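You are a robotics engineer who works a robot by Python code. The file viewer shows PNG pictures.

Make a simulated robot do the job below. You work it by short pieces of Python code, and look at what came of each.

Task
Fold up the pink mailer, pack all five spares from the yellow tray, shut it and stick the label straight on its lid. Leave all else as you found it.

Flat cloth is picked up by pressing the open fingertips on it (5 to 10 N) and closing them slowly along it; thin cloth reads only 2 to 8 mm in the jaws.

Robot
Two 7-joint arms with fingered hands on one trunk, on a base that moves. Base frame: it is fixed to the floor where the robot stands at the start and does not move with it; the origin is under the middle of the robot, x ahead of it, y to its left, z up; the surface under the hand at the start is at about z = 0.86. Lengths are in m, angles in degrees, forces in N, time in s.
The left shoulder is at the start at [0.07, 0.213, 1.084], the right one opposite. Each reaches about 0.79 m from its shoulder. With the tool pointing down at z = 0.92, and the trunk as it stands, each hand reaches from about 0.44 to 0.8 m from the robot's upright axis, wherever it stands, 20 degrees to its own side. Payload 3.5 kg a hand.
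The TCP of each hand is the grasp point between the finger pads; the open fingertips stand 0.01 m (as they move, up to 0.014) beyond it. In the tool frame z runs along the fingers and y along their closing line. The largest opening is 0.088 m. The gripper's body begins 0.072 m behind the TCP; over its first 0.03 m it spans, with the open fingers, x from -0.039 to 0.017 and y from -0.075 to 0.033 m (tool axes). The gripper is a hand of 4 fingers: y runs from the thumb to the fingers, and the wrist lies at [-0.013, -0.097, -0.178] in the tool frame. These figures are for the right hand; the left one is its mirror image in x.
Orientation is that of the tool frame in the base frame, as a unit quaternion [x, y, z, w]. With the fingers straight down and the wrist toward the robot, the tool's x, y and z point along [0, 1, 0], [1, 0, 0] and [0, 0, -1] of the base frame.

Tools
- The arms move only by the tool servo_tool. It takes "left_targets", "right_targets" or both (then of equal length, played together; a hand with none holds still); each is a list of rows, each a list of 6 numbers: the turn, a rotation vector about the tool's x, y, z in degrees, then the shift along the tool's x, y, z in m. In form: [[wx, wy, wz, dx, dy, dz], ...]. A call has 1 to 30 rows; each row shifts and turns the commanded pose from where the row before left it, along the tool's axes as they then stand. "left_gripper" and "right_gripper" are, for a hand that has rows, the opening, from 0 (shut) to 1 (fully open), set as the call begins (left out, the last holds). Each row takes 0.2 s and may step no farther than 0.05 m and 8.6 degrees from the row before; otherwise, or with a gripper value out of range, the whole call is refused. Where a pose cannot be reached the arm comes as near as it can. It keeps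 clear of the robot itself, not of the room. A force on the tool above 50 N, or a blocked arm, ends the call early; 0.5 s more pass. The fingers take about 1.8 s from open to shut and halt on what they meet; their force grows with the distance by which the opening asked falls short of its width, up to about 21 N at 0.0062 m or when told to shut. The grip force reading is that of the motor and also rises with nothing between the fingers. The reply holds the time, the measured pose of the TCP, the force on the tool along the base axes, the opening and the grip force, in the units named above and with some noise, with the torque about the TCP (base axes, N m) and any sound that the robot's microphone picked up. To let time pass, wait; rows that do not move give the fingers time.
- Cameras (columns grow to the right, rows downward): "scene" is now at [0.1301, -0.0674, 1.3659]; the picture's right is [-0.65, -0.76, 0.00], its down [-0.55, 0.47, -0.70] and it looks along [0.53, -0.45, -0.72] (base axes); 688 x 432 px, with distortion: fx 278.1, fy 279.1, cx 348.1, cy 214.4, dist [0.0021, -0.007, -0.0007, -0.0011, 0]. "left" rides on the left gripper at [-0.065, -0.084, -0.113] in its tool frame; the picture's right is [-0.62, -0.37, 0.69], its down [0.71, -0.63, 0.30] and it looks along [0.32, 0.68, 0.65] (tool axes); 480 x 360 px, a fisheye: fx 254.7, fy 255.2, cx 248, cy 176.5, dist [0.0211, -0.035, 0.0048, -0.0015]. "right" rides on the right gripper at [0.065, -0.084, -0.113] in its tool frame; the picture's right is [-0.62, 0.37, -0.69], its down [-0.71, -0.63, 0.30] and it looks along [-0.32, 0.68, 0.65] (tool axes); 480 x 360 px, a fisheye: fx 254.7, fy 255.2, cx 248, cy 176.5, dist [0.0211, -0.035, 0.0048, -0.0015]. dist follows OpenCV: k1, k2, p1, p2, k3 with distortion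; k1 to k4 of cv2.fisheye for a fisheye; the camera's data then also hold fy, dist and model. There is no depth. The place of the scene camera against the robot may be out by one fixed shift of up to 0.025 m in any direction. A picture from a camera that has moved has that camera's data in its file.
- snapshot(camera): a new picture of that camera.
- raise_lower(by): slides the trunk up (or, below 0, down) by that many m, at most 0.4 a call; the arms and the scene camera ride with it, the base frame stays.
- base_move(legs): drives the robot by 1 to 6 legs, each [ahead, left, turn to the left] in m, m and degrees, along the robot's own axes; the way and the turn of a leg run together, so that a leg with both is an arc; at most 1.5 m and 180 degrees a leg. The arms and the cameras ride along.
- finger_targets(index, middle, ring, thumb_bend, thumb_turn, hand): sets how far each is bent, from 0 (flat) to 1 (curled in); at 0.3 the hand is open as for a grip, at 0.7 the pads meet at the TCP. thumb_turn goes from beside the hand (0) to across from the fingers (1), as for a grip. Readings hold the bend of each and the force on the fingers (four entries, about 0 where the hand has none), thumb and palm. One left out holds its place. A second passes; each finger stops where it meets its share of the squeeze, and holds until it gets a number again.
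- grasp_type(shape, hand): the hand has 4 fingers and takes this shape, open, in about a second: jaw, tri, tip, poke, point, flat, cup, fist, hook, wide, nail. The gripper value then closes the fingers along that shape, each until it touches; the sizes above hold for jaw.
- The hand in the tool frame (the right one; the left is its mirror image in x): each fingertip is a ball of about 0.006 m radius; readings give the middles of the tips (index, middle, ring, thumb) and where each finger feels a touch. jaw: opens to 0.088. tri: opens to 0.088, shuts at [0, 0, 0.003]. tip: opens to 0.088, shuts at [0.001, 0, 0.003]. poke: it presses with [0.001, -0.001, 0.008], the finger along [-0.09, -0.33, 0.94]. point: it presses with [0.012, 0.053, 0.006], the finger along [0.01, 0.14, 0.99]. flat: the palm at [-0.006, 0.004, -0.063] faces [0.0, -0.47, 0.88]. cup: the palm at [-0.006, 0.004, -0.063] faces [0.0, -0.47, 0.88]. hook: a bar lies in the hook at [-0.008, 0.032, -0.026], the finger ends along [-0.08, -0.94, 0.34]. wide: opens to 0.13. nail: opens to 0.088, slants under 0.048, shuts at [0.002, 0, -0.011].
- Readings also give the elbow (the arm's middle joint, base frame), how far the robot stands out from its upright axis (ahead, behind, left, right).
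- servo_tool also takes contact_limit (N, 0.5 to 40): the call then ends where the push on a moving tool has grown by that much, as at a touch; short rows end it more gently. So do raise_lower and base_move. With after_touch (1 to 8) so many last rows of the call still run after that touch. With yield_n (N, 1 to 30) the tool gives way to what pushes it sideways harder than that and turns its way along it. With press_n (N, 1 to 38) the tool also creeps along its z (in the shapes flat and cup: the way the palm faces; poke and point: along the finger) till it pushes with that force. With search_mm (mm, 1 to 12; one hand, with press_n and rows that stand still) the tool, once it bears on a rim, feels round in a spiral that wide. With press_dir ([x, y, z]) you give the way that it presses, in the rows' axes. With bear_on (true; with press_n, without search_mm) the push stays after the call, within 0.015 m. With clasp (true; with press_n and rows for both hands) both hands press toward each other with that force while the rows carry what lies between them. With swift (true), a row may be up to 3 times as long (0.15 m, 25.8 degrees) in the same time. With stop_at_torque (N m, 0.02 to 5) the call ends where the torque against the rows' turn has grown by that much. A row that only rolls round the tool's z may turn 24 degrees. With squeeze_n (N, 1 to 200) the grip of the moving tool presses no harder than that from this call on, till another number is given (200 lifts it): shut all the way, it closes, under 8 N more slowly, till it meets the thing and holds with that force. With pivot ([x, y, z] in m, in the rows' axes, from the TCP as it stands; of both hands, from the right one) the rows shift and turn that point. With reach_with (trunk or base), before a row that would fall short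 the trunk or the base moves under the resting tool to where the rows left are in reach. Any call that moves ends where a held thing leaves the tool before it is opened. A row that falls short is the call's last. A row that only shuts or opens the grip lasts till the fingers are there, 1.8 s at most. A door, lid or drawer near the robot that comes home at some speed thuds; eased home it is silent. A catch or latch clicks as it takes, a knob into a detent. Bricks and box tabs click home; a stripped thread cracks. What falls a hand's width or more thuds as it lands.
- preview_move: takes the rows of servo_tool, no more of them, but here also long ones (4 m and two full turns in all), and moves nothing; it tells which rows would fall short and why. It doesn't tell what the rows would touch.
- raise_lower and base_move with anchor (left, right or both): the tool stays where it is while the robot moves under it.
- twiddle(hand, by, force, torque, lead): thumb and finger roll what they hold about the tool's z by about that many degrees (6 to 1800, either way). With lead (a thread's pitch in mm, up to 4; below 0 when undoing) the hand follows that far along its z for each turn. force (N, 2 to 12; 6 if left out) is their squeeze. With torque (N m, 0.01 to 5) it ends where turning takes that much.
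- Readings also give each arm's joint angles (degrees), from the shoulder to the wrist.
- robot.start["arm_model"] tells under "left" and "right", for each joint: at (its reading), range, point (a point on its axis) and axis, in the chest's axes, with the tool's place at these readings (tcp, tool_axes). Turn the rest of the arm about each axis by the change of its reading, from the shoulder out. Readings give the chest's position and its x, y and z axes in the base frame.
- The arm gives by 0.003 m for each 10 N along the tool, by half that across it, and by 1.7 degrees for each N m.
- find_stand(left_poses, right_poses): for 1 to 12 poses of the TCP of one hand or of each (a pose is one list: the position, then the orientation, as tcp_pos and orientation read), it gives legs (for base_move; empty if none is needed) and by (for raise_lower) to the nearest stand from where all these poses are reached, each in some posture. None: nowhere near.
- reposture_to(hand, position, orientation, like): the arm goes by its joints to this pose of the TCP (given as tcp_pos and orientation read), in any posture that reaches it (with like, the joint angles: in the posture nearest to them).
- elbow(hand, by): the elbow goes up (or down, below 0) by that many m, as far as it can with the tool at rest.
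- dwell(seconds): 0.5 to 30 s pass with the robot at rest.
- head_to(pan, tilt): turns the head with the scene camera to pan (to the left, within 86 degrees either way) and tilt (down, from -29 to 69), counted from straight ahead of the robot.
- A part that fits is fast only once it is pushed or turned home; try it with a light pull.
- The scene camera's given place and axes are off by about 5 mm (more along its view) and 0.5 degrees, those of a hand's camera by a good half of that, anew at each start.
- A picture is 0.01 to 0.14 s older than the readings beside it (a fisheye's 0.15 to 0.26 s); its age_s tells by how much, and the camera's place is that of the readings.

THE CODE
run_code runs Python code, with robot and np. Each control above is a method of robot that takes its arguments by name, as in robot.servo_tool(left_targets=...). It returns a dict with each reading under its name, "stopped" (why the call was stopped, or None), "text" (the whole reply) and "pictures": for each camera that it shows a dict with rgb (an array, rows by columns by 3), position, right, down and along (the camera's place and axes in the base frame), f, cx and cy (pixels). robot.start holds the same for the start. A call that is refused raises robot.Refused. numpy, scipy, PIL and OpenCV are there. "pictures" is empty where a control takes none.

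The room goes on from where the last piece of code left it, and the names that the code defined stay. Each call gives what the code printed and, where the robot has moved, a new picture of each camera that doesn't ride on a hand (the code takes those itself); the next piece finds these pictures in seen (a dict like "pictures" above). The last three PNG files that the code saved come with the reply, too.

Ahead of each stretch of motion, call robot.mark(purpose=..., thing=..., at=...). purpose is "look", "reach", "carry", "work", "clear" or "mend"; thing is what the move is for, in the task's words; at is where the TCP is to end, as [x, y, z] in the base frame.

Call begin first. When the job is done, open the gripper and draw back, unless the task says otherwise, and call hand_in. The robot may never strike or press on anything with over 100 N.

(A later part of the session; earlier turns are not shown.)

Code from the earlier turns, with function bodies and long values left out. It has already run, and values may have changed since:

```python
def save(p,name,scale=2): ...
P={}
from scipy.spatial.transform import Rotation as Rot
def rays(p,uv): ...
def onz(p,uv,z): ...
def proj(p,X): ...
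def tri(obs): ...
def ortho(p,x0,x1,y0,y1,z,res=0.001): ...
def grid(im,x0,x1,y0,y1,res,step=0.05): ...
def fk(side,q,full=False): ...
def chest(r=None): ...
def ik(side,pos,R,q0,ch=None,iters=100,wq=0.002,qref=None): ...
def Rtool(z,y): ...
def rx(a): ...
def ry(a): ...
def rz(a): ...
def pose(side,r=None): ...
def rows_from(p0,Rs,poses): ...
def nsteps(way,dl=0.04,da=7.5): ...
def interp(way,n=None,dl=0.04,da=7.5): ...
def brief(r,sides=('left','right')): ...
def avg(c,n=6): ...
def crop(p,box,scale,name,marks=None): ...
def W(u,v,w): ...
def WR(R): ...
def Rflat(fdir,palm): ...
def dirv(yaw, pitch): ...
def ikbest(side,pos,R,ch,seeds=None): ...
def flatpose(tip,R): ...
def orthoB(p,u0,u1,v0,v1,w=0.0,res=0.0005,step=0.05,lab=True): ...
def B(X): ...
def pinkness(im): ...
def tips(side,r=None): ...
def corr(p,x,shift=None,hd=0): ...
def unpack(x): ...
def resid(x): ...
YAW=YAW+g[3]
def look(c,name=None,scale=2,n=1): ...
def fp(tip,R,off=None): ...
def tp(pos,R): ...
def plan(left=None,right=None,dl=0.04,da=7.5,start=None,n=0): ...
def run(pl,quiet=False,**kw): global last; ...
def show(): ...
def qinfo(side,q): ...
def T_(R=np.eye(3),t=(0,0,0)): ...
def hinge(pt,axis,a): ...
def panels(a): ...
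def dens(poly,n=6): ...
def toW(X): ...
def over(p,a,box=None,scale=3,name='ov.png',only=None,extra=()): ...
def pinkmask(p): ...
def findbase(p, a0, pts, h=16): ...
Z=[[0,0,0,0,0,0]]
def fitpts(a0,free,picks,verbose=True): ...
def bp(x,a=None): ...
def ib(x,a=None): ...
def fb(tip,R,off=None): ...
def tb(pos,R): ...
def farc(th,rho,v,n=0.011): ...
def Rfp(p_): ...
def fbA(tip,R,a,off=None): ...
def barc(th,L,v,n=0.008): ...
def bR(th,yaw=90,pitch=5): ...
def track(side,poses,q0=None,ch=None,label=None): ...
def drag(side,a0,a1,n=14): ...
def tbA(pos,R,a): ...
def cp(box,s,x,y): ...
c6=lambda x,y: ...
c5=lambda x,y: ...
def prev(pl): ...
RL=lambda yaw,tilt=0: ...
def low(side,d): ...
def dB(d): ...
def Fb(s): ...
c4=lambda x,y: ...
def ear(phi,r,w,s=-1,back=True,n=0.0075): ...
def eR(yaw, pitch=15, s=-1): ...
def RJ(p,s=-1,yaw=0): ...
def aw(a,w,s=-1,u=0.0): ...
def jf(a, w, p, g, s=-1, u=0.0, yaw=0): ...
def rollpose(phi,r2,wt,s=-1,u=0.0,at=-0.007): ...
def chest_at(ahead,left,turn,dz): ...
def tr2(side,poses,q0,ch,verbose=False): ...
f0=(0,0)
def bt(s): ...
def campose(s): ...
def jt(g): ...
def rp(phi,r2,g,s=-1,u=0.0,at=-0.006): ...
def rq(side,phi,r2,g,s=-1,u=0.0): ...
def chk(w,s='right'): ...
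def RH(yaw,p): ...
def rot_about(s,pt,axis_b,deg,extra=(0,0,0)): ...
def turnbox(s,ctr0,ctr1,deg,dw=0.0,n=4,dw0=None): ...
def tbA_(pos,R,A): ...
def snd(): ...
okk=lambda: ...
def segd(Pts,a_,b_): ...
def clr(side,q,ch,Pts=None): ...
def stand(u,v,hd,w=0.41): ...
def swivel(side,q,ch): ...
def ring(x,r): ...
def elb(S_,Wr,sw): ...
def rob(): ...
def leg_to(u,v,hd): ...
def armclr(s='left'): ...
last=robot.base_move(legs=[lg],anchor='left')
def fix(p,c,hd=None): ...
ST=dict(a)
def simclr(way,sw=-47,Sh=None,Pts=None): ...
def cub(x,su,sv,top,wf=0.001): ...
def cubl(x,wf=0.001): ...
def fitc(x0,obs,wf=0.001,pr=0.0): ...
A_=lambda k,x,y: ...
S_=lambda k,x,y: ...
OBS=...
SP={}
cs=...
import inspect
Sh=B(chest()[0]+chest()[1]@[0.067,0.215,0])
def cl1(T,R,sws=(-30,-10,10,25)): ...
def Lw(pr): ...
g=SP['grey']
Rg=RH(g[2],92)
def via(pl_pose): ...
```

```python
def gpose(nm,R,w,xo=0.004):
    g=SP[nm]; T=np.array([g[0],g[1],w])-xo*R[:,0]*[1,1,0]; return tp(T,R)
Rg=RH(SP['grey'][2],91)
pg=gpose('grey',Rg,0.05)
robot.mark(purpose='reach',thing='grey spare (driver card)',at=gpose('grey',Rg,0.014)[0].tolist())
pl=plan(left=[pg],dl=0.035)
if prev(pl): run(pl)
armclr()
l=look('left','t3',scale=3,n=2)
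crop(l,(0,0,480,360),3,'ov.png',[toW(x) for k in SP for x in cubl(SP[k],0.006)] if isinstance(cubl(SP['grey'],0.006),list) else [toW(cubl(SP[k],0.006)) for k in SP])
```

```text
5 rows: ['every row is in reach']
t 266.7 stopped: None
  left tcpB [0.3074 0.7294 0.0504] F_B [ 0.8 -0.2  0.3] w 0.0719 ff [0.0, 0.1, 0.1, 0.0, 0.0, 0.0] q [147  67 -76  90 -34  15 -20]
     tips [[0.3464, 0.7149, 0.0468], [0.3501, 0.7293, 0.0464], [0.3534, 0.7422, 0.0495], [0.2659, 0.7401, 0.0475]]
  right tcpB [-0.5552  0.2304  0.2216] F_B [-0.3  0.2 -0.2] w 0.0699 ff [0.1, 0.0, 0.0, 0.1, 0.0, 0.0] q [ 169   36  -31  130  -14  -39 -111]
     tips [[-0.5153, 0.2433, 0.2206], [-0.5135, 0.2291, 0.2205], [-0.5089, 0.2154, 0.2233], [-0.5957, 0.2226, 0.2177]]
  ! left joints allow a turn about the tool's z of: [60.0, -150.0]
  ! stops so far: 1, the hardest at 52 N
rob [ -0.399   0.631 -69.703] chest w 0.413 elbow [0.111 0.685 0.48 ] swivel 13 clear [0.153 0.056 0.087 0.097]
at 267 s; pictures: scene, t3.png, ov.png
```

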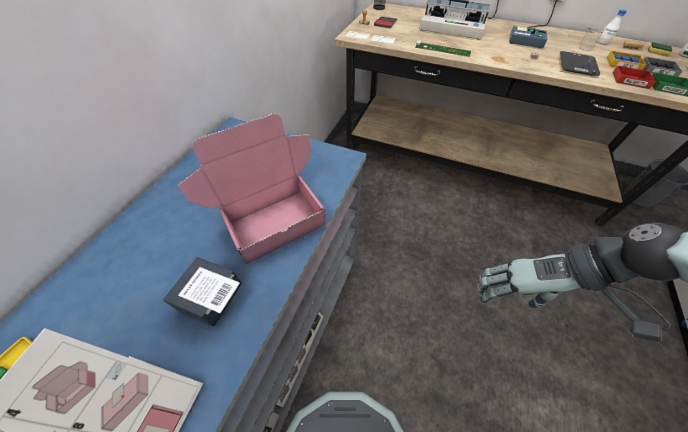

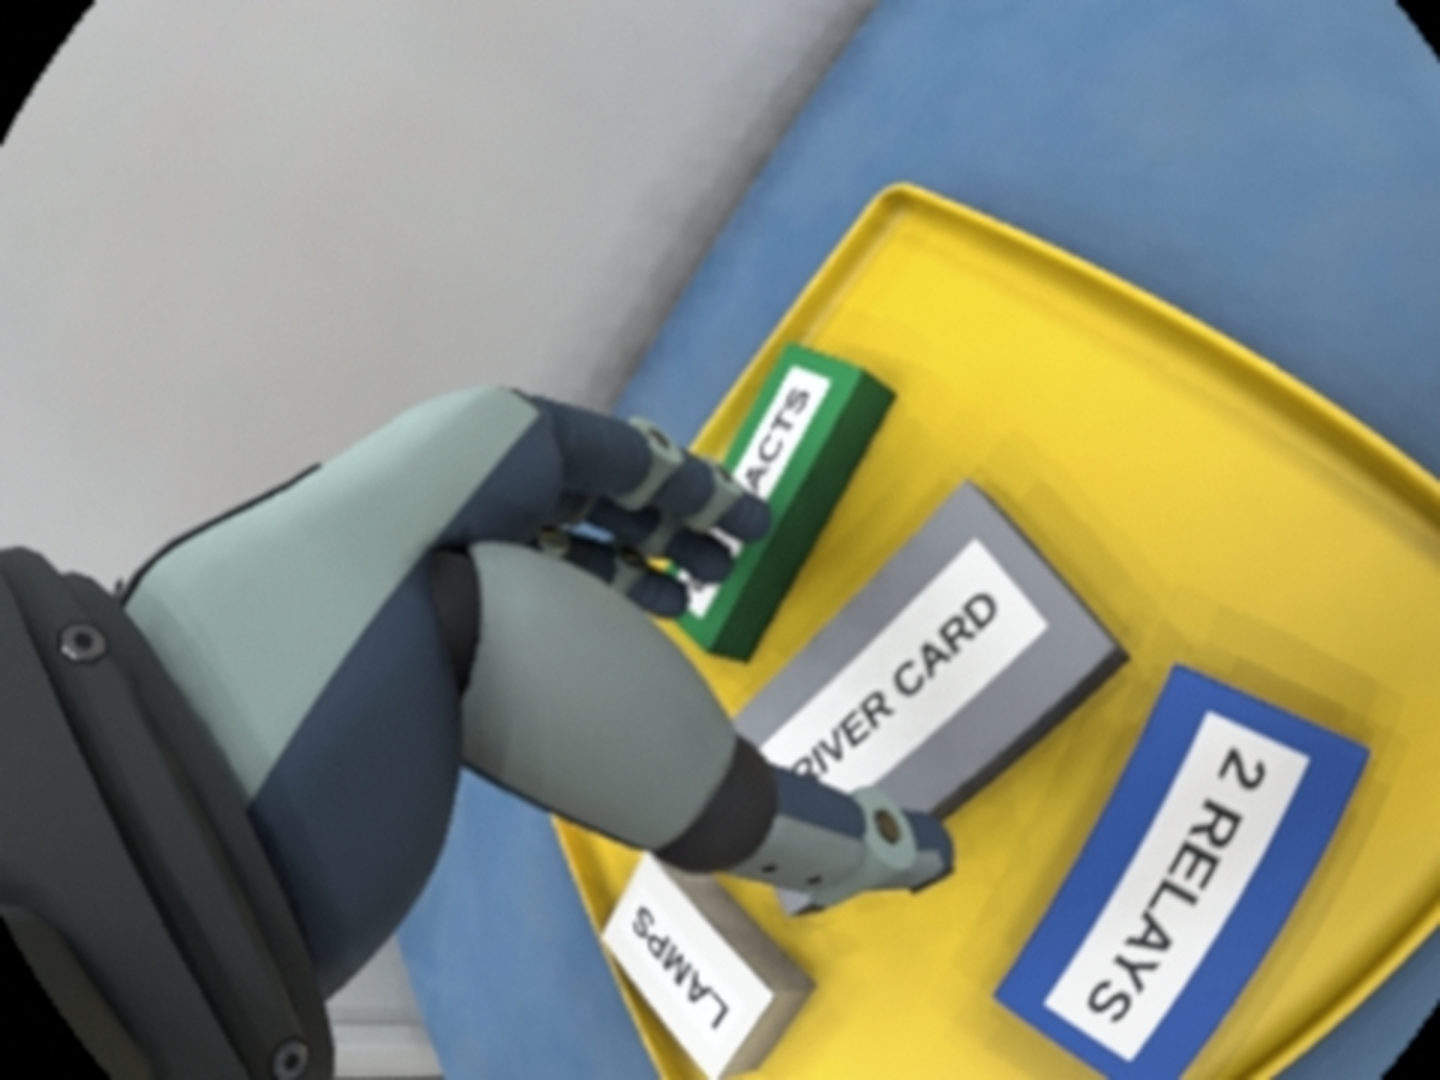

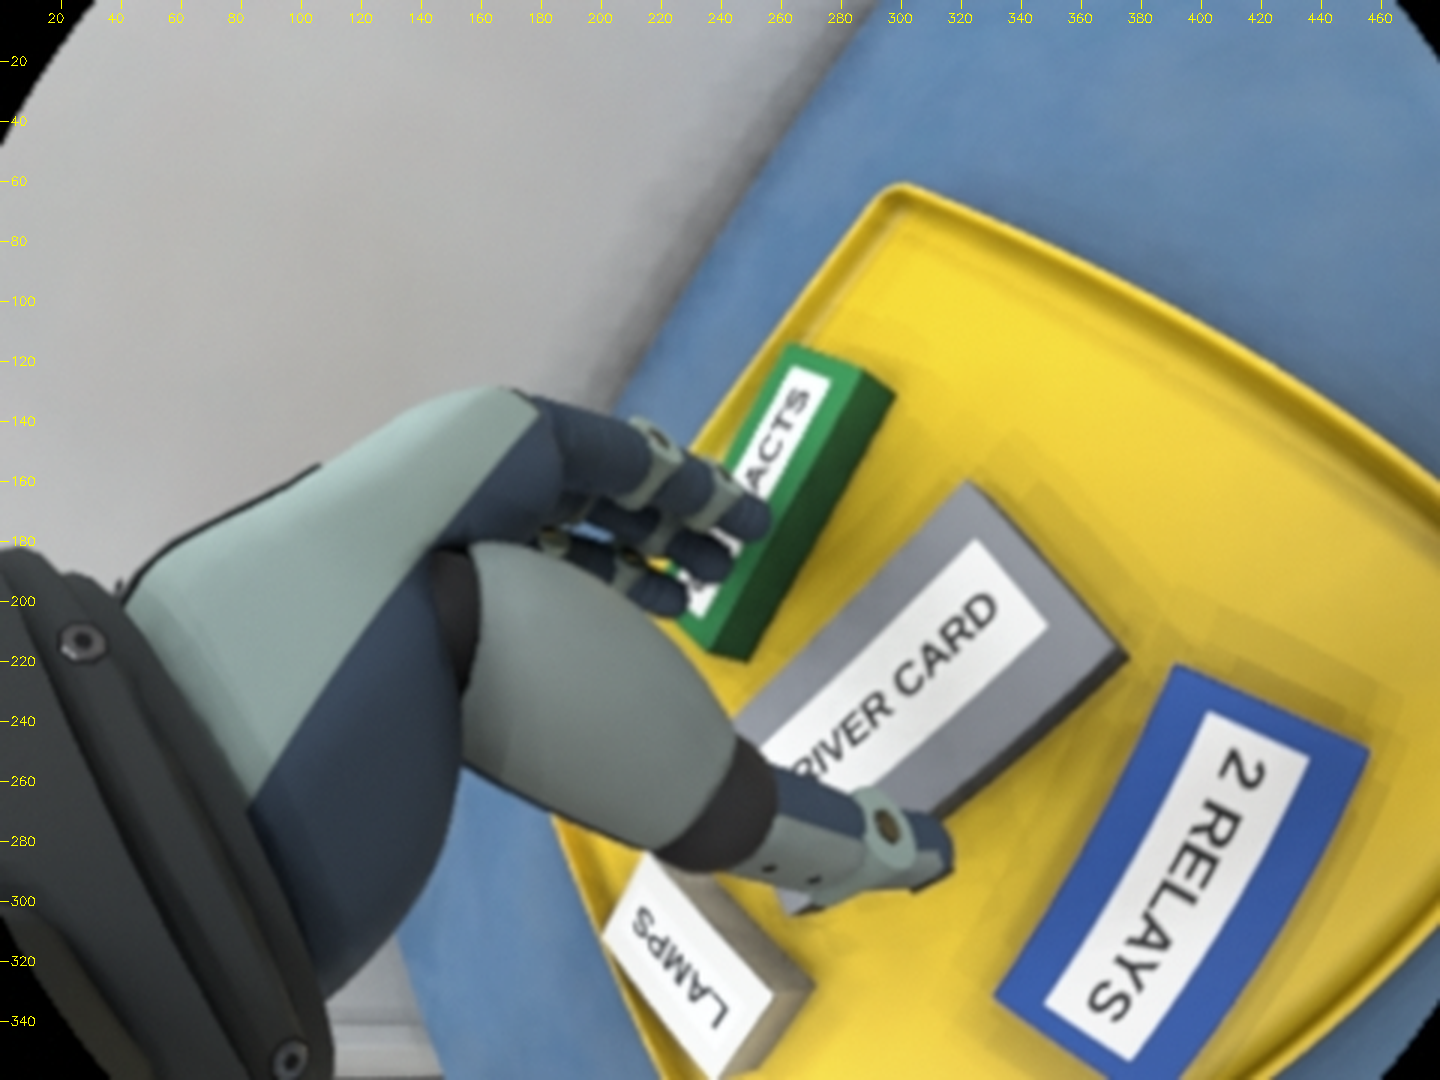

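```python
l=P['t3']
new={'green':[((1,-1,1),787,343),((-1,-1,1),862,369),((-1,-1,0),896,396),((-1,1,1),713,653),((-1,1,0),748,662)],
'grey':[((1,-1,1),968,479),((-1,-1,1),1118,644),((-1,-1,0),1129,658)],
'blue':[((1,-1,1),1177,662),((-1,-1,1),1371,750),((1,1,1),994,996)],
'white':[((1,1,1),602,936),((-1,-1,1),773,996),((-1,-1,0),816,986),((-1,1,1),718,1080)]}
OB2={k:[o for o in OBS[k] if (o[0] is P['t1'] or k=='orange')]+[(l,kk,np.array(cp(f0,3,x,y))) for kk,x,y in new.get(k,[])] for k in OBS}
for wf in (0.0,0.003,0.006,0.009):
    print(wf)
    for k in SP: fitc(SP[k],OB2[k],wf)
```

```text
0.0
[0.3849 0.7158 4.8061 0.0329 0.09   0.0174] res 1.5
[  0.3107   0.7368 -13.0251   0.0552   0.1011   0.0119] res 1.4
[ 0.2305  0.721  10.5921  0.0406  0.072   0.0217] res 1.1
[ 0.4004  0.8087 -8.9565  0.0389  0.0542  0.0192] res 3.3
[0.31   0.8287 9.0045 0.0605 0.0334 0.0175] res 1.5
0.003
[0.383  0.7155 4.5356 0.0331 0.0889 0.0167] res 1.6
[  0.3099   0.7366 -13.1696   0.0549   0.1007   0.0107] res 1.6
[ 0.2305  0.721  10.5921  0.0406  0.072   0.0187] res 1.1
[ 0.3987  0.8078 -8.9216  0.0387  0.0538  0.0187] res 2.8
[0.3089 0.8272 9.1349 0.06   0.0331 0.0164] res 1.2
0.006
[0.381  0.7152 4.3755 0.0333 0.0877 0.016 ] res 2.0
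[  0.309    0.7363 -13.3067   0.0545   0.1002   0.0097] res 1.7
[ 0.2305  0.721  10.5921  0.0406  0.072   0.0157] res 1.1
[ 0.3971  0.8068 -8.8785  0.0385  0.0535  0.0181] res 2.4
[0.3079 0.8256 9.299  0.0596 0.0327 0.0153] res 1.5
0.009
[0.379  0.7148 4.2911 0.0336 0.0866 0.015 ] res 2.1
[  0.308    0.736  -13.4445   0.0541   0.0997   0.0088] res 1.9
[ 0.2305  0.721  10.5921  0.0406  0.072   0.0127] res 1.1
[ 0.3955  0.8058 -8.8356  0.0383  0.0532  0.0174] res 1.9
[0.3071 0.8244 9.4646 0.0592 0.0324 0.0138] res 2.1
at 267 s; pictures: none, as the robot has not moved
```

```python
for k in SP: SP[k]=fitc(SP[k],OB2[k],0.002)
Rg=RH(SP['grey'][2],90.5)
pl=plan(left=[gpose('grey',Rg,0.02)],dl=0.035); run(pl,quiet=True)
pl=plan(left=[gpose('grey',Rg,0.007)],dl=0.0035)
pl['left_targets']=list(pl['left_targets'])+[[0,0,0,0,0,-0.0012]]
run(pl,contact_limit=2.0,after_touch=1)
```

```text
[0.3836 0.7156 4.6158 0.033  0.0893 0.0169] res 1.4
[  0.3102   0.7367 -13.1223   0.055    0.1008   0.0111] res 1.5
[ 0.2305  0.721  10.5921  0.0406  0.072   0.0197] res 1.1
[ 0.3993  0.8081 -8.9344  0.0387  0.0539  0.0188] res 3.0
[0.3093 0.8277 9.0871 0.0602 0.0332 0.0167] res 1.3
t 269.0 stopped: None
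  left tcpB [0.3102 0.7329 0.0168] F_B [-0.9  0.4  0. ] w 0.0716 ff [0.0, 0.0, 0.1, 0.0, 0.0, 0.0] q [146  73 -71  86 -31  16 -22]
     tips [[0.3492, 0.7183, 0.0135], [0.3529, 0.7327, 0.0131], [0.3562, 0.7457, 0.0161], [0.2687, 0.7435, 0.0136]]
  right tcpB [-0.5556  0.2301  0.2218] F_B [-0.2  0.9  1.2] w 0.0699 ff [0.1, 0.0, 0.0, 0.0, 0.0, 0.1] q [ 169   36  -31  130  -14  -38 -111]
     tips [[-0.5157, 0.2431, 0.2208], [-0.5139, 0.2288, 0.2207], [-0.5093, 0.2151, 0.2235], [-0.596, 0.2223, 0.2179]]
  ! left joints allow a turn about the tool's z of: [60.0, -80.0]
  ! a touch in row 4; it went on from row 5
  ! stops so far: 1, the hardest at 52 N
at 269 s; pictures: scene
```

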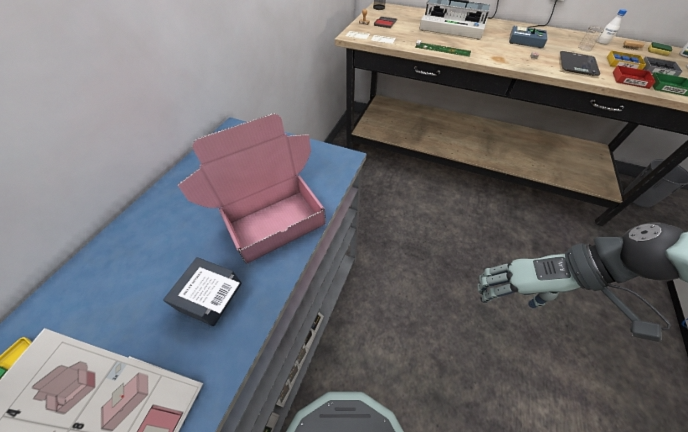

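```python
l=look('left','t4',scale=3,n=2)
print(last['text'])
crop(l,(140,60,480,360),4,'ov.png',[x for k in SP for x in cubl(SP[k],0.002)])
```

```text
time: 269.0
left_tcp_pos: [0.9747, 0.1282, 0.8796]
left_orientation: [0.851, 0.525, -0.003, -0.003]
left_ft_force: [-0.8, 0.6, 0.0]
left_wrist_torque: [-0.01, -0.05, 0.02]
left_width: 0.0716
left_grip_force: 0.1
left_shape: wide
left_bend: [0.38, 0.38, 0.38, 0.37, 0.98]
left_finger forces: [0.0, 0.0, 0.1, 0.0, 0.0, 0.0]
left_fingertips: [[-0.0052, 0.0413, 0.003], [0.0096, 0.0416, 0.0034], [0.023, 0.0418, 0.0003], [0.0008, -0.0428, 0.0036]]
left_joint angles: [145.7, 73.2, -71.3, 85.7, -31.2, 16.0, -22.4]
left_elbow: [0.775, 0.1439, 1.3194]
right_tcp_pos: [0.016, -0.1603, 1.0846]
right_orientation: [0.72, 0.694, 0.008, 0.013]
right_ft_force: [0.0, 0.9, 1.2]
right_wrist_torque: [-0.03, 0.02, 0.04]
right_width: 0.0699
right_grip_force: 0.0
right_shape: jaw
right_bend: [0.39, 0.38, 0.38, 0.37, 0.98]
right_finger forces: [0.1, 0.0, 0.0, 0.0, 0.0, 0.1]
right_fingertips: [[0.0049, 0.0416, 0.0022], [-0.0094, 0.0406, 0.0024], [-0.0238, 0.0425, -0.0002], [0.0003, -0.0413, 0.0027]]
right_joint angles: [168.7, 36.0, -30.9, 129.8, -13.6, -38.5, -111.3]
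right_elbow: [-0.1183, 0.0074, 1.4957]
left joints allow a turn about the tool's z of: [60.0, -80.0]
a touch in row 4; it went on from row 5
trunk travel left (down, up): [-0.839, 0.001]
robot x, y, heading: [0.2608, 0.1931, -83.1]
stands out: [0.37, 0.265, 0.761, 0.469]
chest position: [0.2643, 0.1903, 1.275]
chest axes: [[0.1217, -0.9926, -0.0013], [0.9926, 0.1217, -0.001], [0.0011, -0.0012, 1.0]]
head pan, tilt: [0.0, 52.1]
stops so far: 1, the hardest at 52 N
at 269 s; pictures: t4.png, ov.png
```

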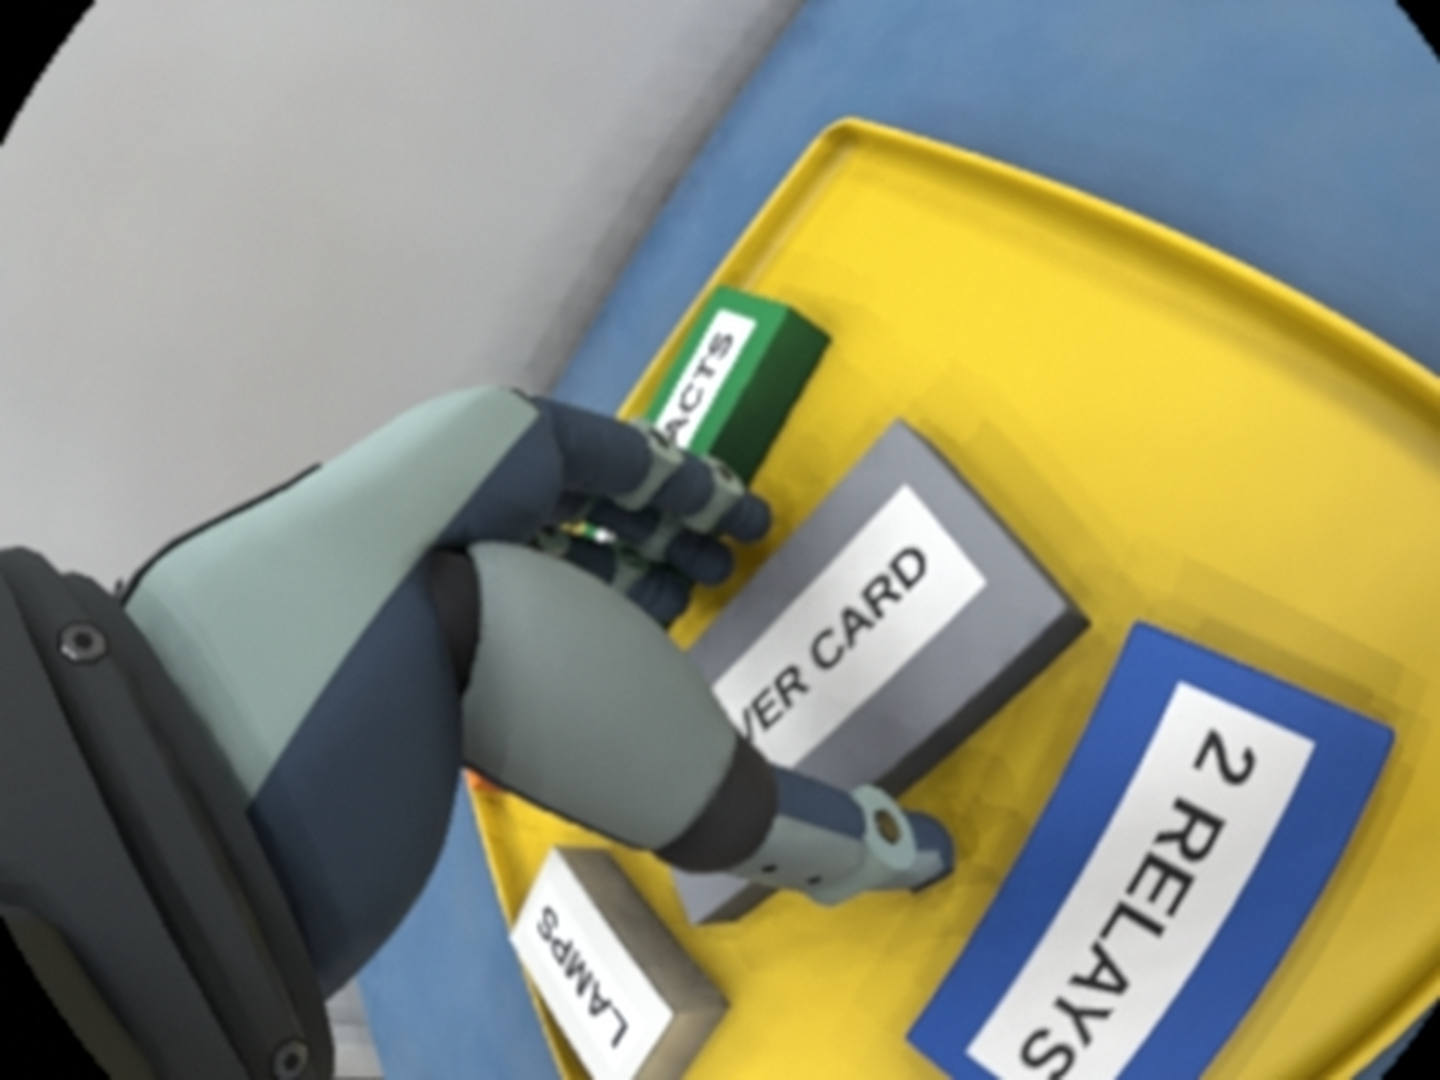

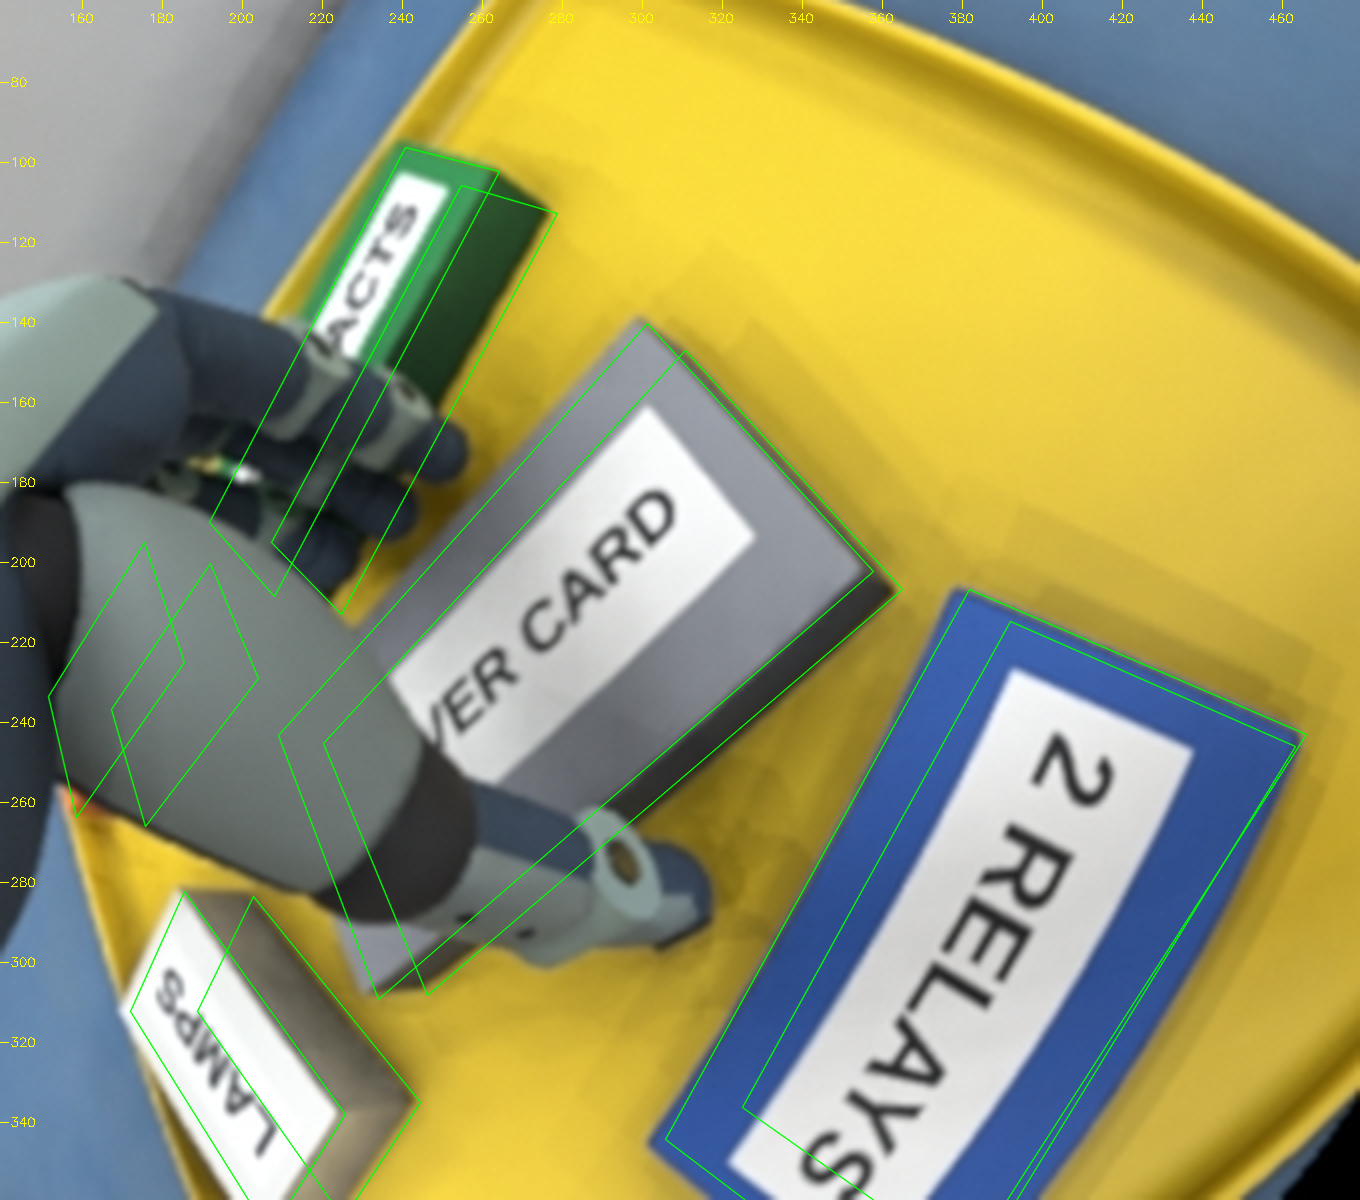

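```python
run(dict(left_targets=[Z]*6),left_gripper=0.5,press_n=2)
```

```text
Traceback (most recent call last):
  File "code145", line 1, in <module>
    run(dict(left_targets=[Z]*6),left_gripper=0.5,press_n=2)
    ~~~^^^^^^^^^^^^^^^^^^^^^^^^^^^^^^^^^^^^^^^^^^^^^^^^^^^^^
  File "code16", line 15, in run
    last=robot.servo_tool(**pl,**kw)
Refused: a row must be a list of 6 entries
at 269 s; pictures: none, as the robot has not moved
```

```python
print(Z)
Z0=[0,0,0,0,0,0]
run(dict(left_targets=[Z0]*6),left_gripper=0.5,press_n=2)
```

```text
[[0, 0, 0, 0, 0, 0]]
t 270.8 stopped: None
  left tcpB [0.3091 0.7326 0.0127] F_B [-0.1 -0.4 -0.5] w 0.0656 ff [0.1, 0.0, 0.0, 0.0, 0.0, 0.1] q [146  74 -71  85 -31  16 -23]
     tips [[0.3443, 0.7187, 0.01], [0.3481, 0.7324, 0.0095], [0.3523, 0.7462, 0.0117], [0.2713, 0.7416, 0.0105]]
  right tcpB [-0.5557  0.2302  0.2217] F_B [-0.6 -0.   0.2] w 0.0699 ff [0.1, 0.0, 0.1, 0.1, 0.0, 0.0] q [ 169   36  -31  130  -14  -38 -111]
     tips [[-0.5158, 0.2431, 0.2207], [-0.514, 0.2289, 0.2206], [-0.5094, 0.2152, 0.2234], [-0.5961, 0.2224, 0.2178]]
  ! left joints allow a turn about the tool's z of: [60.0, -80.0]
  ! stops so far: 1, the hardest at 52 N
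at 271 s; pictures: scene
```

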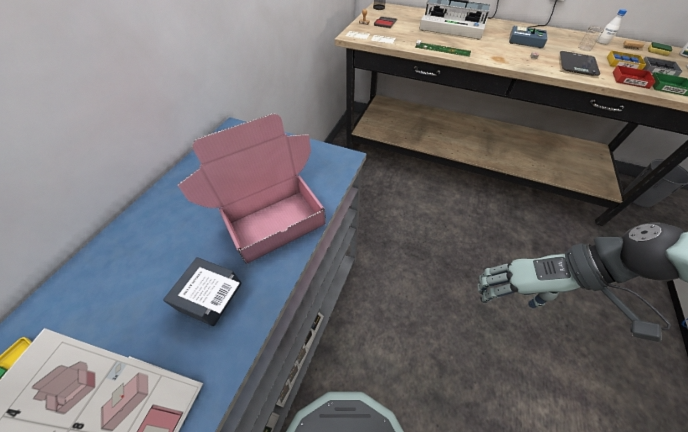

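```python
run(dict(left_targets=[[0,0,0,0,0,0.0012]]),quiet=True)
run(dict(left_targets=[Z0]),left_gripper=0.0,squeeze_n=10)
l=look('left','t5',scale=2,n=1)
```

```text
t 272.8 stopped: None
  left tcpB [0.3085 0.7317 0.011 ] F_B [-0.6 -0.1  0.3] w 0.0499 ff [5.2, 2.9, 1.2, 0.0, 9.2, 0.0] q [146  74 -71  85 -31  16 -23]
     tips [[0.3367, 0.72, 0.0078], [0.3402, 0.735, 0.0081], [0.3432, 0.7473, 0.0108], [0.277, 0.7397, 0.0081]]
  right tcpB [-0.5556  0.2302  0.2217] F_B [ 0.5  0.1 -0.4] w 0.0699 ff [0.0, 0.1, 0.1, 0.0, 0.0, 0.1] q [ 169   36  -31  130  -14  -38 -111]
     tips [[-0.5157, 0.2432, 0.2207], [-0.5139, 0.2289, 0.2206], [-0.5093, 0.2152, 0.2234], [-0.5961, 0.2224, 0.2178]]
  ! left joints allow a turn about the tool's z of: [60.0, -80.0]
  ! stops so far: 1, the hardest at 52 N
at 273 s; pictures: scene, t5.png
```

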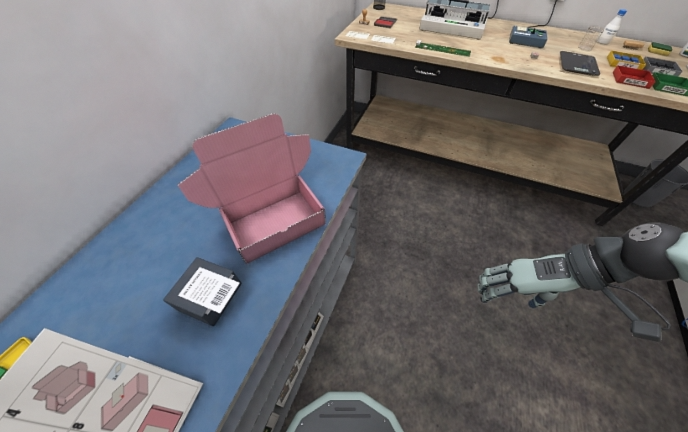

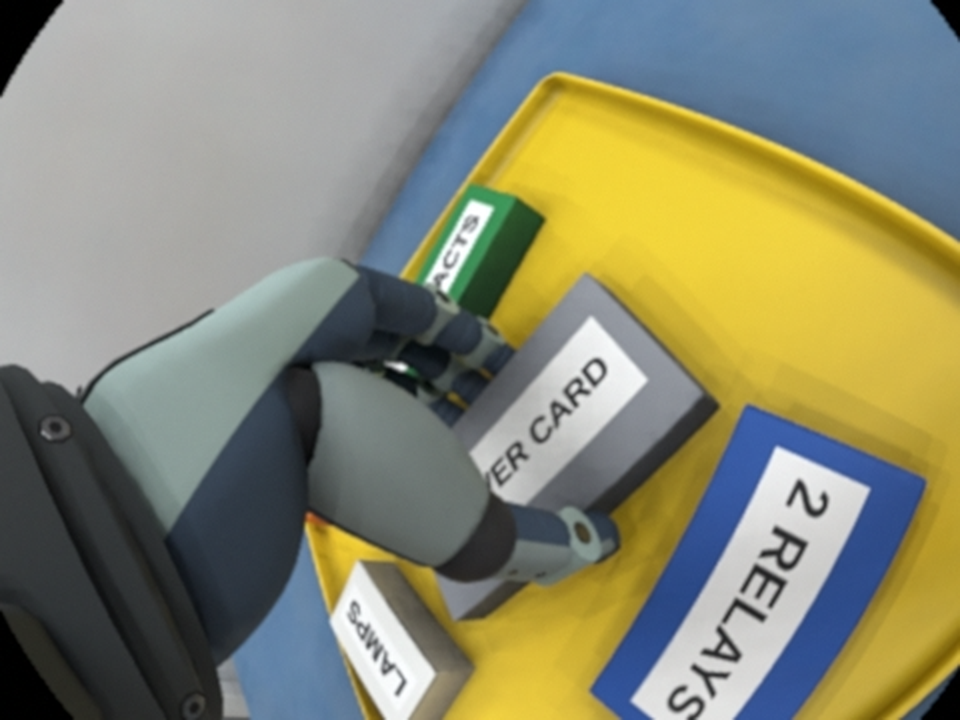

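```python
from scipy.spatial.transform import Slerp
def smooth(way,it=2):
    w=[(np.array(p),R) for p,R in way]
    for _ in range(it):
        o=[w[0]]
        for i in range(len(w)-1):
            (p0,R0),(p1,R1)=w[i],w[i+1]; s=Slerp([0,1],Rot.from_matrix([R0,R1]))
            for t in (0.25,0.75):
                if (i==0 and t==0.25) or (i==len(w)-2 and t==0.75): continue
                o.append((p0+(p1-p0)*t,s(t).as_matrix()))
        o.append(w[-1]); w=o
    return w
def splan(side,way,dl=0.045,da=7.5,n=0):
    w=smooth([pose(side)]+list(way)); return plan(**{side:w[1:]},dl=dl,da=da,n=n),w
def toBox(ub,vb,R,w):
    return [tp((0.31,0.61,0.10),RH(-12,97)),tp((0.28,0.46,0.135),RH(-18,97)),tp((0.17,0.35,0.15),RH(-27,94)),tb((ub-0.01,0.14,0.14),R),tb((ub,vb,0.125),R),tb((ub,vb,w),R)]
def dclr(w):
    T=np.array([B(p) for p,R in interp(w,dl=0.01)]); m=(T[:,0]>-0.06)&(T[:,0]<0.17)&(T[:,1]>0.26)&(T[:,1]<0.48); print('min w over dispenser',T[m,2].min().round(3) if m.any() else None)
    Tb_=ib(T); m=(abs(Tb_[:,0])<0.12)&(Tb_[:,1]>0.07)&(Tb_[:,1]<0.18); print('min w near left wall',Tb_[m,2].min().round(3) if m.any() else None,'max u_b beside wing',Tb_[(Tb_[:,1]<0.26)&(Tb_[:,2]<0.33),0].max().round(3))
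p0,R0=pose('left'); Rp=RH(0,90)
way=[(p0+[0,0,0.07],R0)]+toBox(-0.005,-0.05,Rp,0.05)
pl,w=splan('left',way); simclr(w,sw=0); dclr(w)
robot.mark(purpose='carry',thing='grey spare (driver card)',at=tb((-0.005,-0.05,0.0105),Rp)[0].tolist())
ok=prev(pl)
prev(plan(left=w[1:]+[tb((-0.005,-0.05,0.0105),Rp)],dl=0.05))
```

```text
max L 0.545 min clear upper/fore/hand/cam [0.15  0.053 0.071 0.076]
min w over dispenser 0.143
min w near left wall 0.135 max u_b beside wing -0.005
20 rows: ['every row is in reach']
19 rows: ['every row is in reach']
at 273 s; pictures: scene
```

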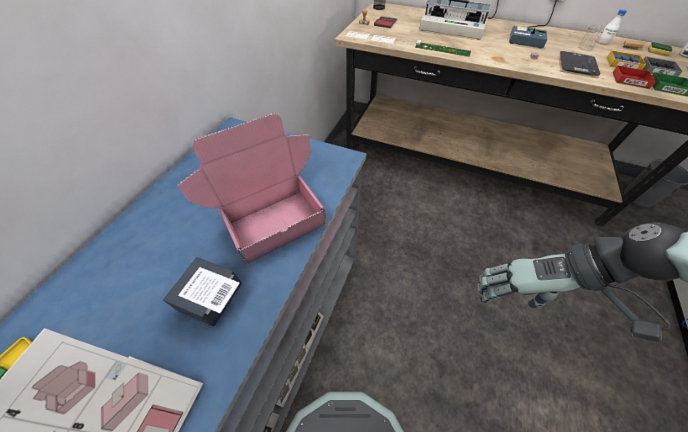

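```python
way=[(p0+[0,0,0.07],R0)]+toBox(-0.005,-0.05,Rp,0.095)
pl,w=splan('left',way)
if prev(pl): run(pl)
armclr()
l=look('left','t6',scale=2,n=2)
over(l,ST,scale=3,name='ov.png',only=['base','front','back','inL','inR','sideR','sideL','lid'])
```

```text
19 rows: ['every row is in reach']
t 277.8 stopped: None
  left tcpB [-0.0026  0.0676  0.0907] F_B [ 1.3  0.2 -0.6] w 0.0494 ff [4.5, 2.8, 1.2, 0.0, 8.5, 0.1] q [105 -13   1  62  25 -15  35]
     tips [[0.0189, 0.046, 0.0877], [0.028, 0.0584, 0.0881], [0.0354, 0.0687, 0.0909], [-0.0285, 0.0872, 0.0876]]
  right tcpB [-0.5563  0.2309  0.2218] F_B [ 0.1 -0.2 -0.3] w 0.0699 ff [0.1, 0.1, 0.1, 0.1, 0.0, 0.0] q [ 169   36  -31  130  -14  -38 -112]
     tips [[-0.5164, 0.2438, 0.2209], [-0.5146, 0.2296, 0.2208], [-0.51, 0.2159, 0.2236], [-0.5967, 0.2231, 0.2178]]
  ! left joints allow a turn about the tool's z of: [90.0, -30.0]
  ! stops so far: 1, the hardest at 52 N
rob [ -0.399   0.631 -69.703] chest w 0.413 elbow [-0.138  0.349  0.458] swivel 10 clear [0.255 0.324 0.391 0.462]
at 278 s; pictures: scene, t6.png, ov.png
```

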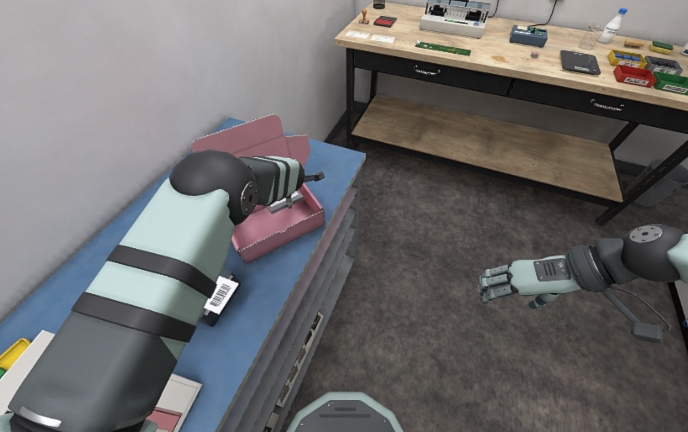

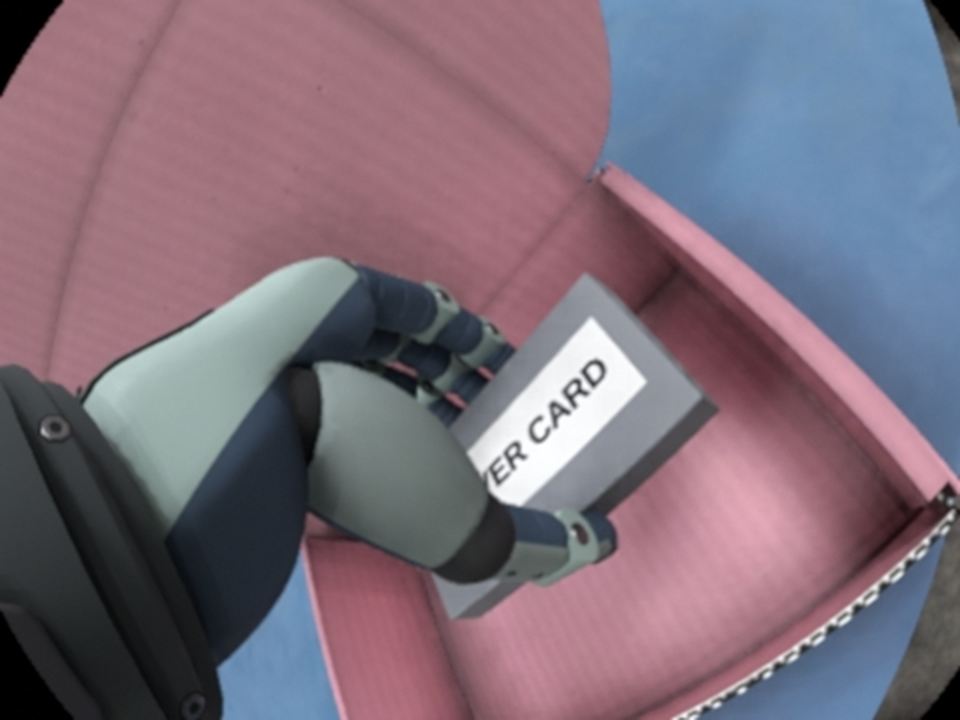

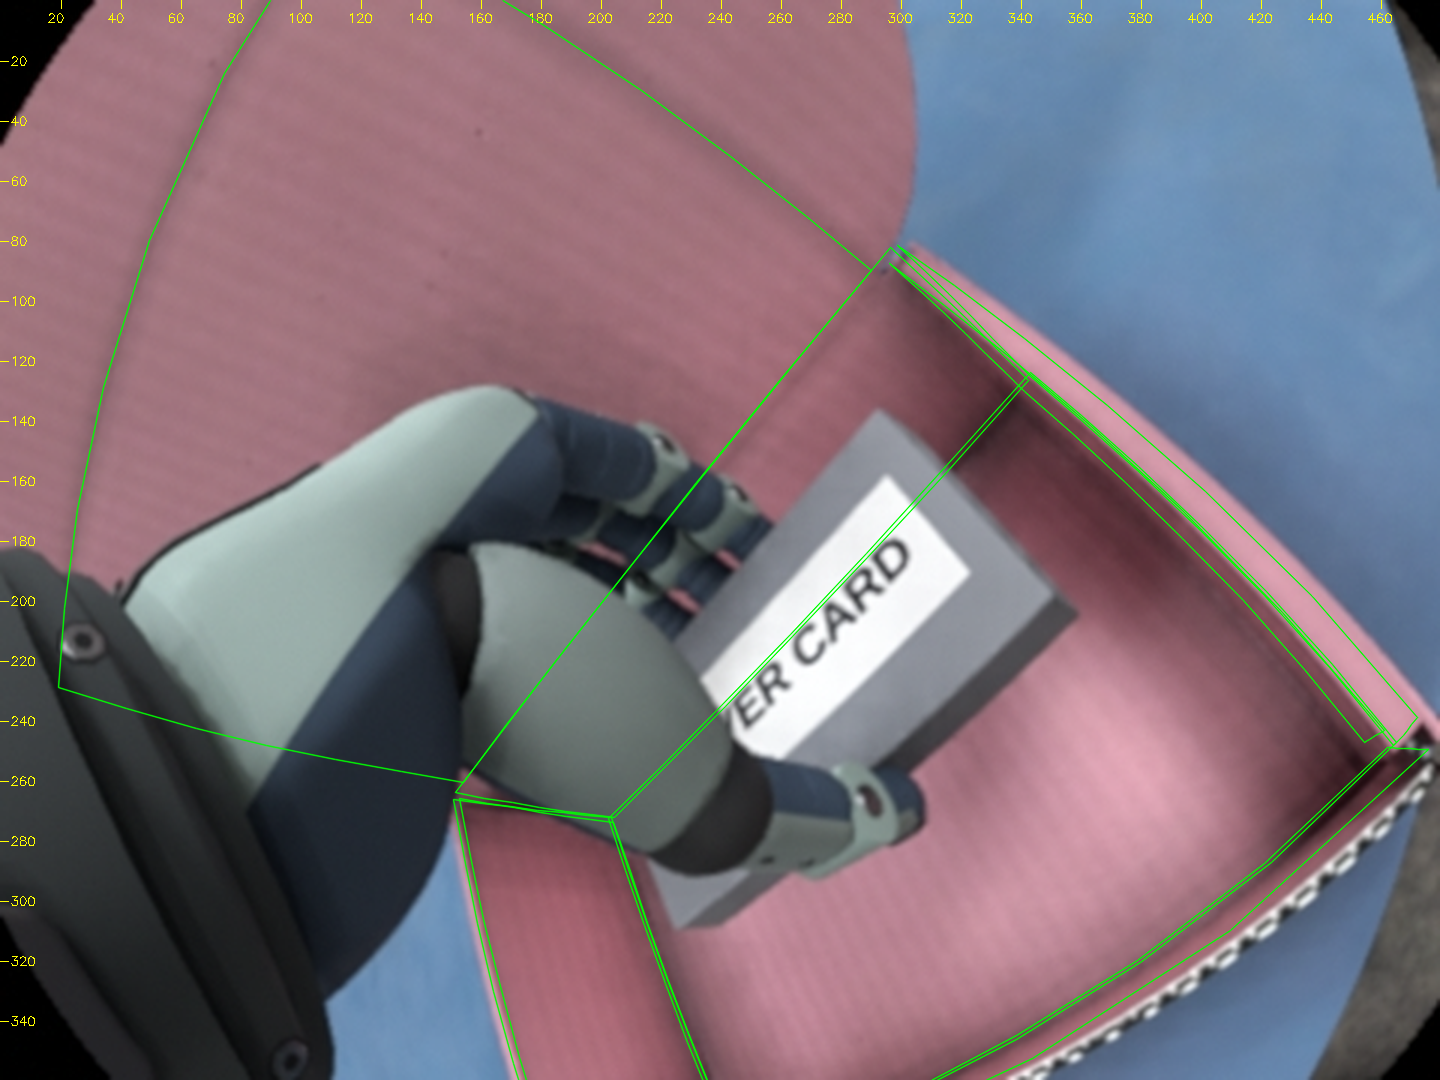

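```python
pl=plan(left=[tb((-0.005,-0.05,0.018),Rp)],dl=0.03); pl2=plan(left=[tb((-0.005,-0.05,0.0105),Rp)],dl=0.004,start={'left':tb((-0.005,-0.05,0.018),Rp)})
pl={'left_targets':list(pl['left_targets'])+list(pl2['left_targets'])}
if prev(pl): run(pl)
print(bt('left'))
```

```text
5 rows: ['every row is in reach']
t 279.2 stopped: None
  left tcpB [-0.0065  0.0677  0.0108] F_B [0.1 1.  0.4] w 0.0499 ff [4.8, 2.7, 0.9, 0.0, 8.5, 0.0] q [ 90 -14  -2  47  26 -14  35]
     tips [[0.0155, 0.0471, 0.0073], [0.024, 0.0585, 0.0082], [0.0315, 0.0688, 0.011], [-0.0324, 0.0873, 0.0077]]
  right tcpB [-0.5566  0.2309  0.2218] F_B [-0.2 -0.   0.2] w 0.0699 ff [0.0, 0.0, 0.0, 0.0, 0.0, 0.0] q [ 169   36  -31  130  -14  -38 -112]
     tips [[-0.5167, 0.2438, 0.2209], [-0.5149, 0.2296, 0.2208], [-0.5103, 0.2159, 0.2236], [-0.597, 0.2231, 0.2178]]
  ! left joints allow a turn about the tool's z of: [80.0, -20.0]
  ! stops so far: 1, the hardest at 52 N
[[0.0251, -0.0538, 0.0073], [0.0252, -0.0396, 0.0082], [0.0252, -0.027, 0.011], [-0.0373, -0.0498, 0.0077]]
at 279 s; pictures: scene
```

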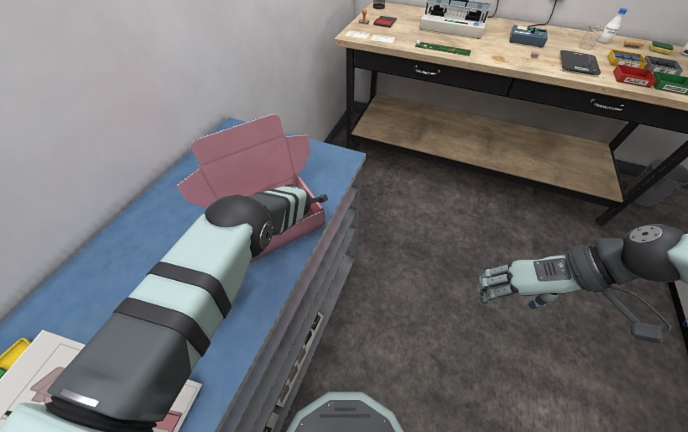

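```python
def back(ub,vb,R):
    return [tb((ub,vb,0.125),R),tb((ub-0.01,0.14,0.14),R),tp((0.17,0.35,0.15),RH(-27,94)),tp((0.28,0.46,0.135),RH(-18,97)),tp((0.32,0.61,0.11),RH(-10,95))]
Rg=RH(SP['green'][2],90)
way=back(-0.005,-0.05,Rp)+[gpose('green',Rg,0.085),gpose('green',Rg,0.045)]
pl,w=splan('left',way); simclr(w,sw=0); dclr(w)
pl['left_targets']=[Z0]+list(pl['left_targets'])
if prev(pl):
    robot.mark(purpose='clear',thing='grey spare (driver card)',at=tb((-0.005,-0.05,0.0105),Rp)[0].tolist())
    run(dict(left_targets=[Z0]),left_gripper=0.5,quiet=True)
    robot.mark(purpose='reach',thing='green spare (contacts)',at=gpose('green',Rg,0.013)[0].tolist())
    pl,w=splan('left',way); run(pl)
armclr()
l=look('left',None,n=2); P['t7']=l
crop(l,(100,40,480,360),3,'ov.png',[x for k in SP if k!='grey' for x in cubl(SP[k],0.002)])
```

```text
max L 0.553 min clear upper/fore/hand/cam [0.135 0.076 0.072 0.082]
min w over dispenser 0.143
min w near left wall 0.135 max u_b beside wing -0.005
21 rows: ['every row is in reach']
t 285.7 stopped: None
  left tcpB [0.3861 0.7112 0.0413] F_B [ 0.3 -0.   0.1] w 0.0664 ff [0.1, 0.0, 0.1, 0.0, 0.0, 0.0] q [137  70 -51  74  -7   6   0]
     tips [[0.4244, 0.7101, 0.0374], [0.4242, 0.7249, 0.0384], [0.4235, 0.7368, 0.0415], [0.3466, 0.708, 0.0386]]
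  right tcpB [-0.5551  0.2305  0.2216] F_B [ 0.1 -0.5  1.1] w 0.0699 ff [0.0, 0.1, 0.0, 0.1, 0.1, 0.1] q [ 169   36  -31  130  -14  -38 -111]
     tips [[-0.5152, 0.2436, 0.2206], [-0.5133, 0.2294, 0.2205], [-0.5087, 0.2157, 0.2232], [-0.5955, 0.2226, 0.2178]]
  ! left joints allow a turn about the tool's z of: [60.0, -80.0]
  ! stops so far: 1, the hardest at 52 N
rob [ -0.399   0.631 -69.703] chest w 0.413 elbow [0.116 0.675 0.458] swivel 4 clear [0.131 0.084 0.155 0.181]
at 286 s; pictures: scene, ov.png
```

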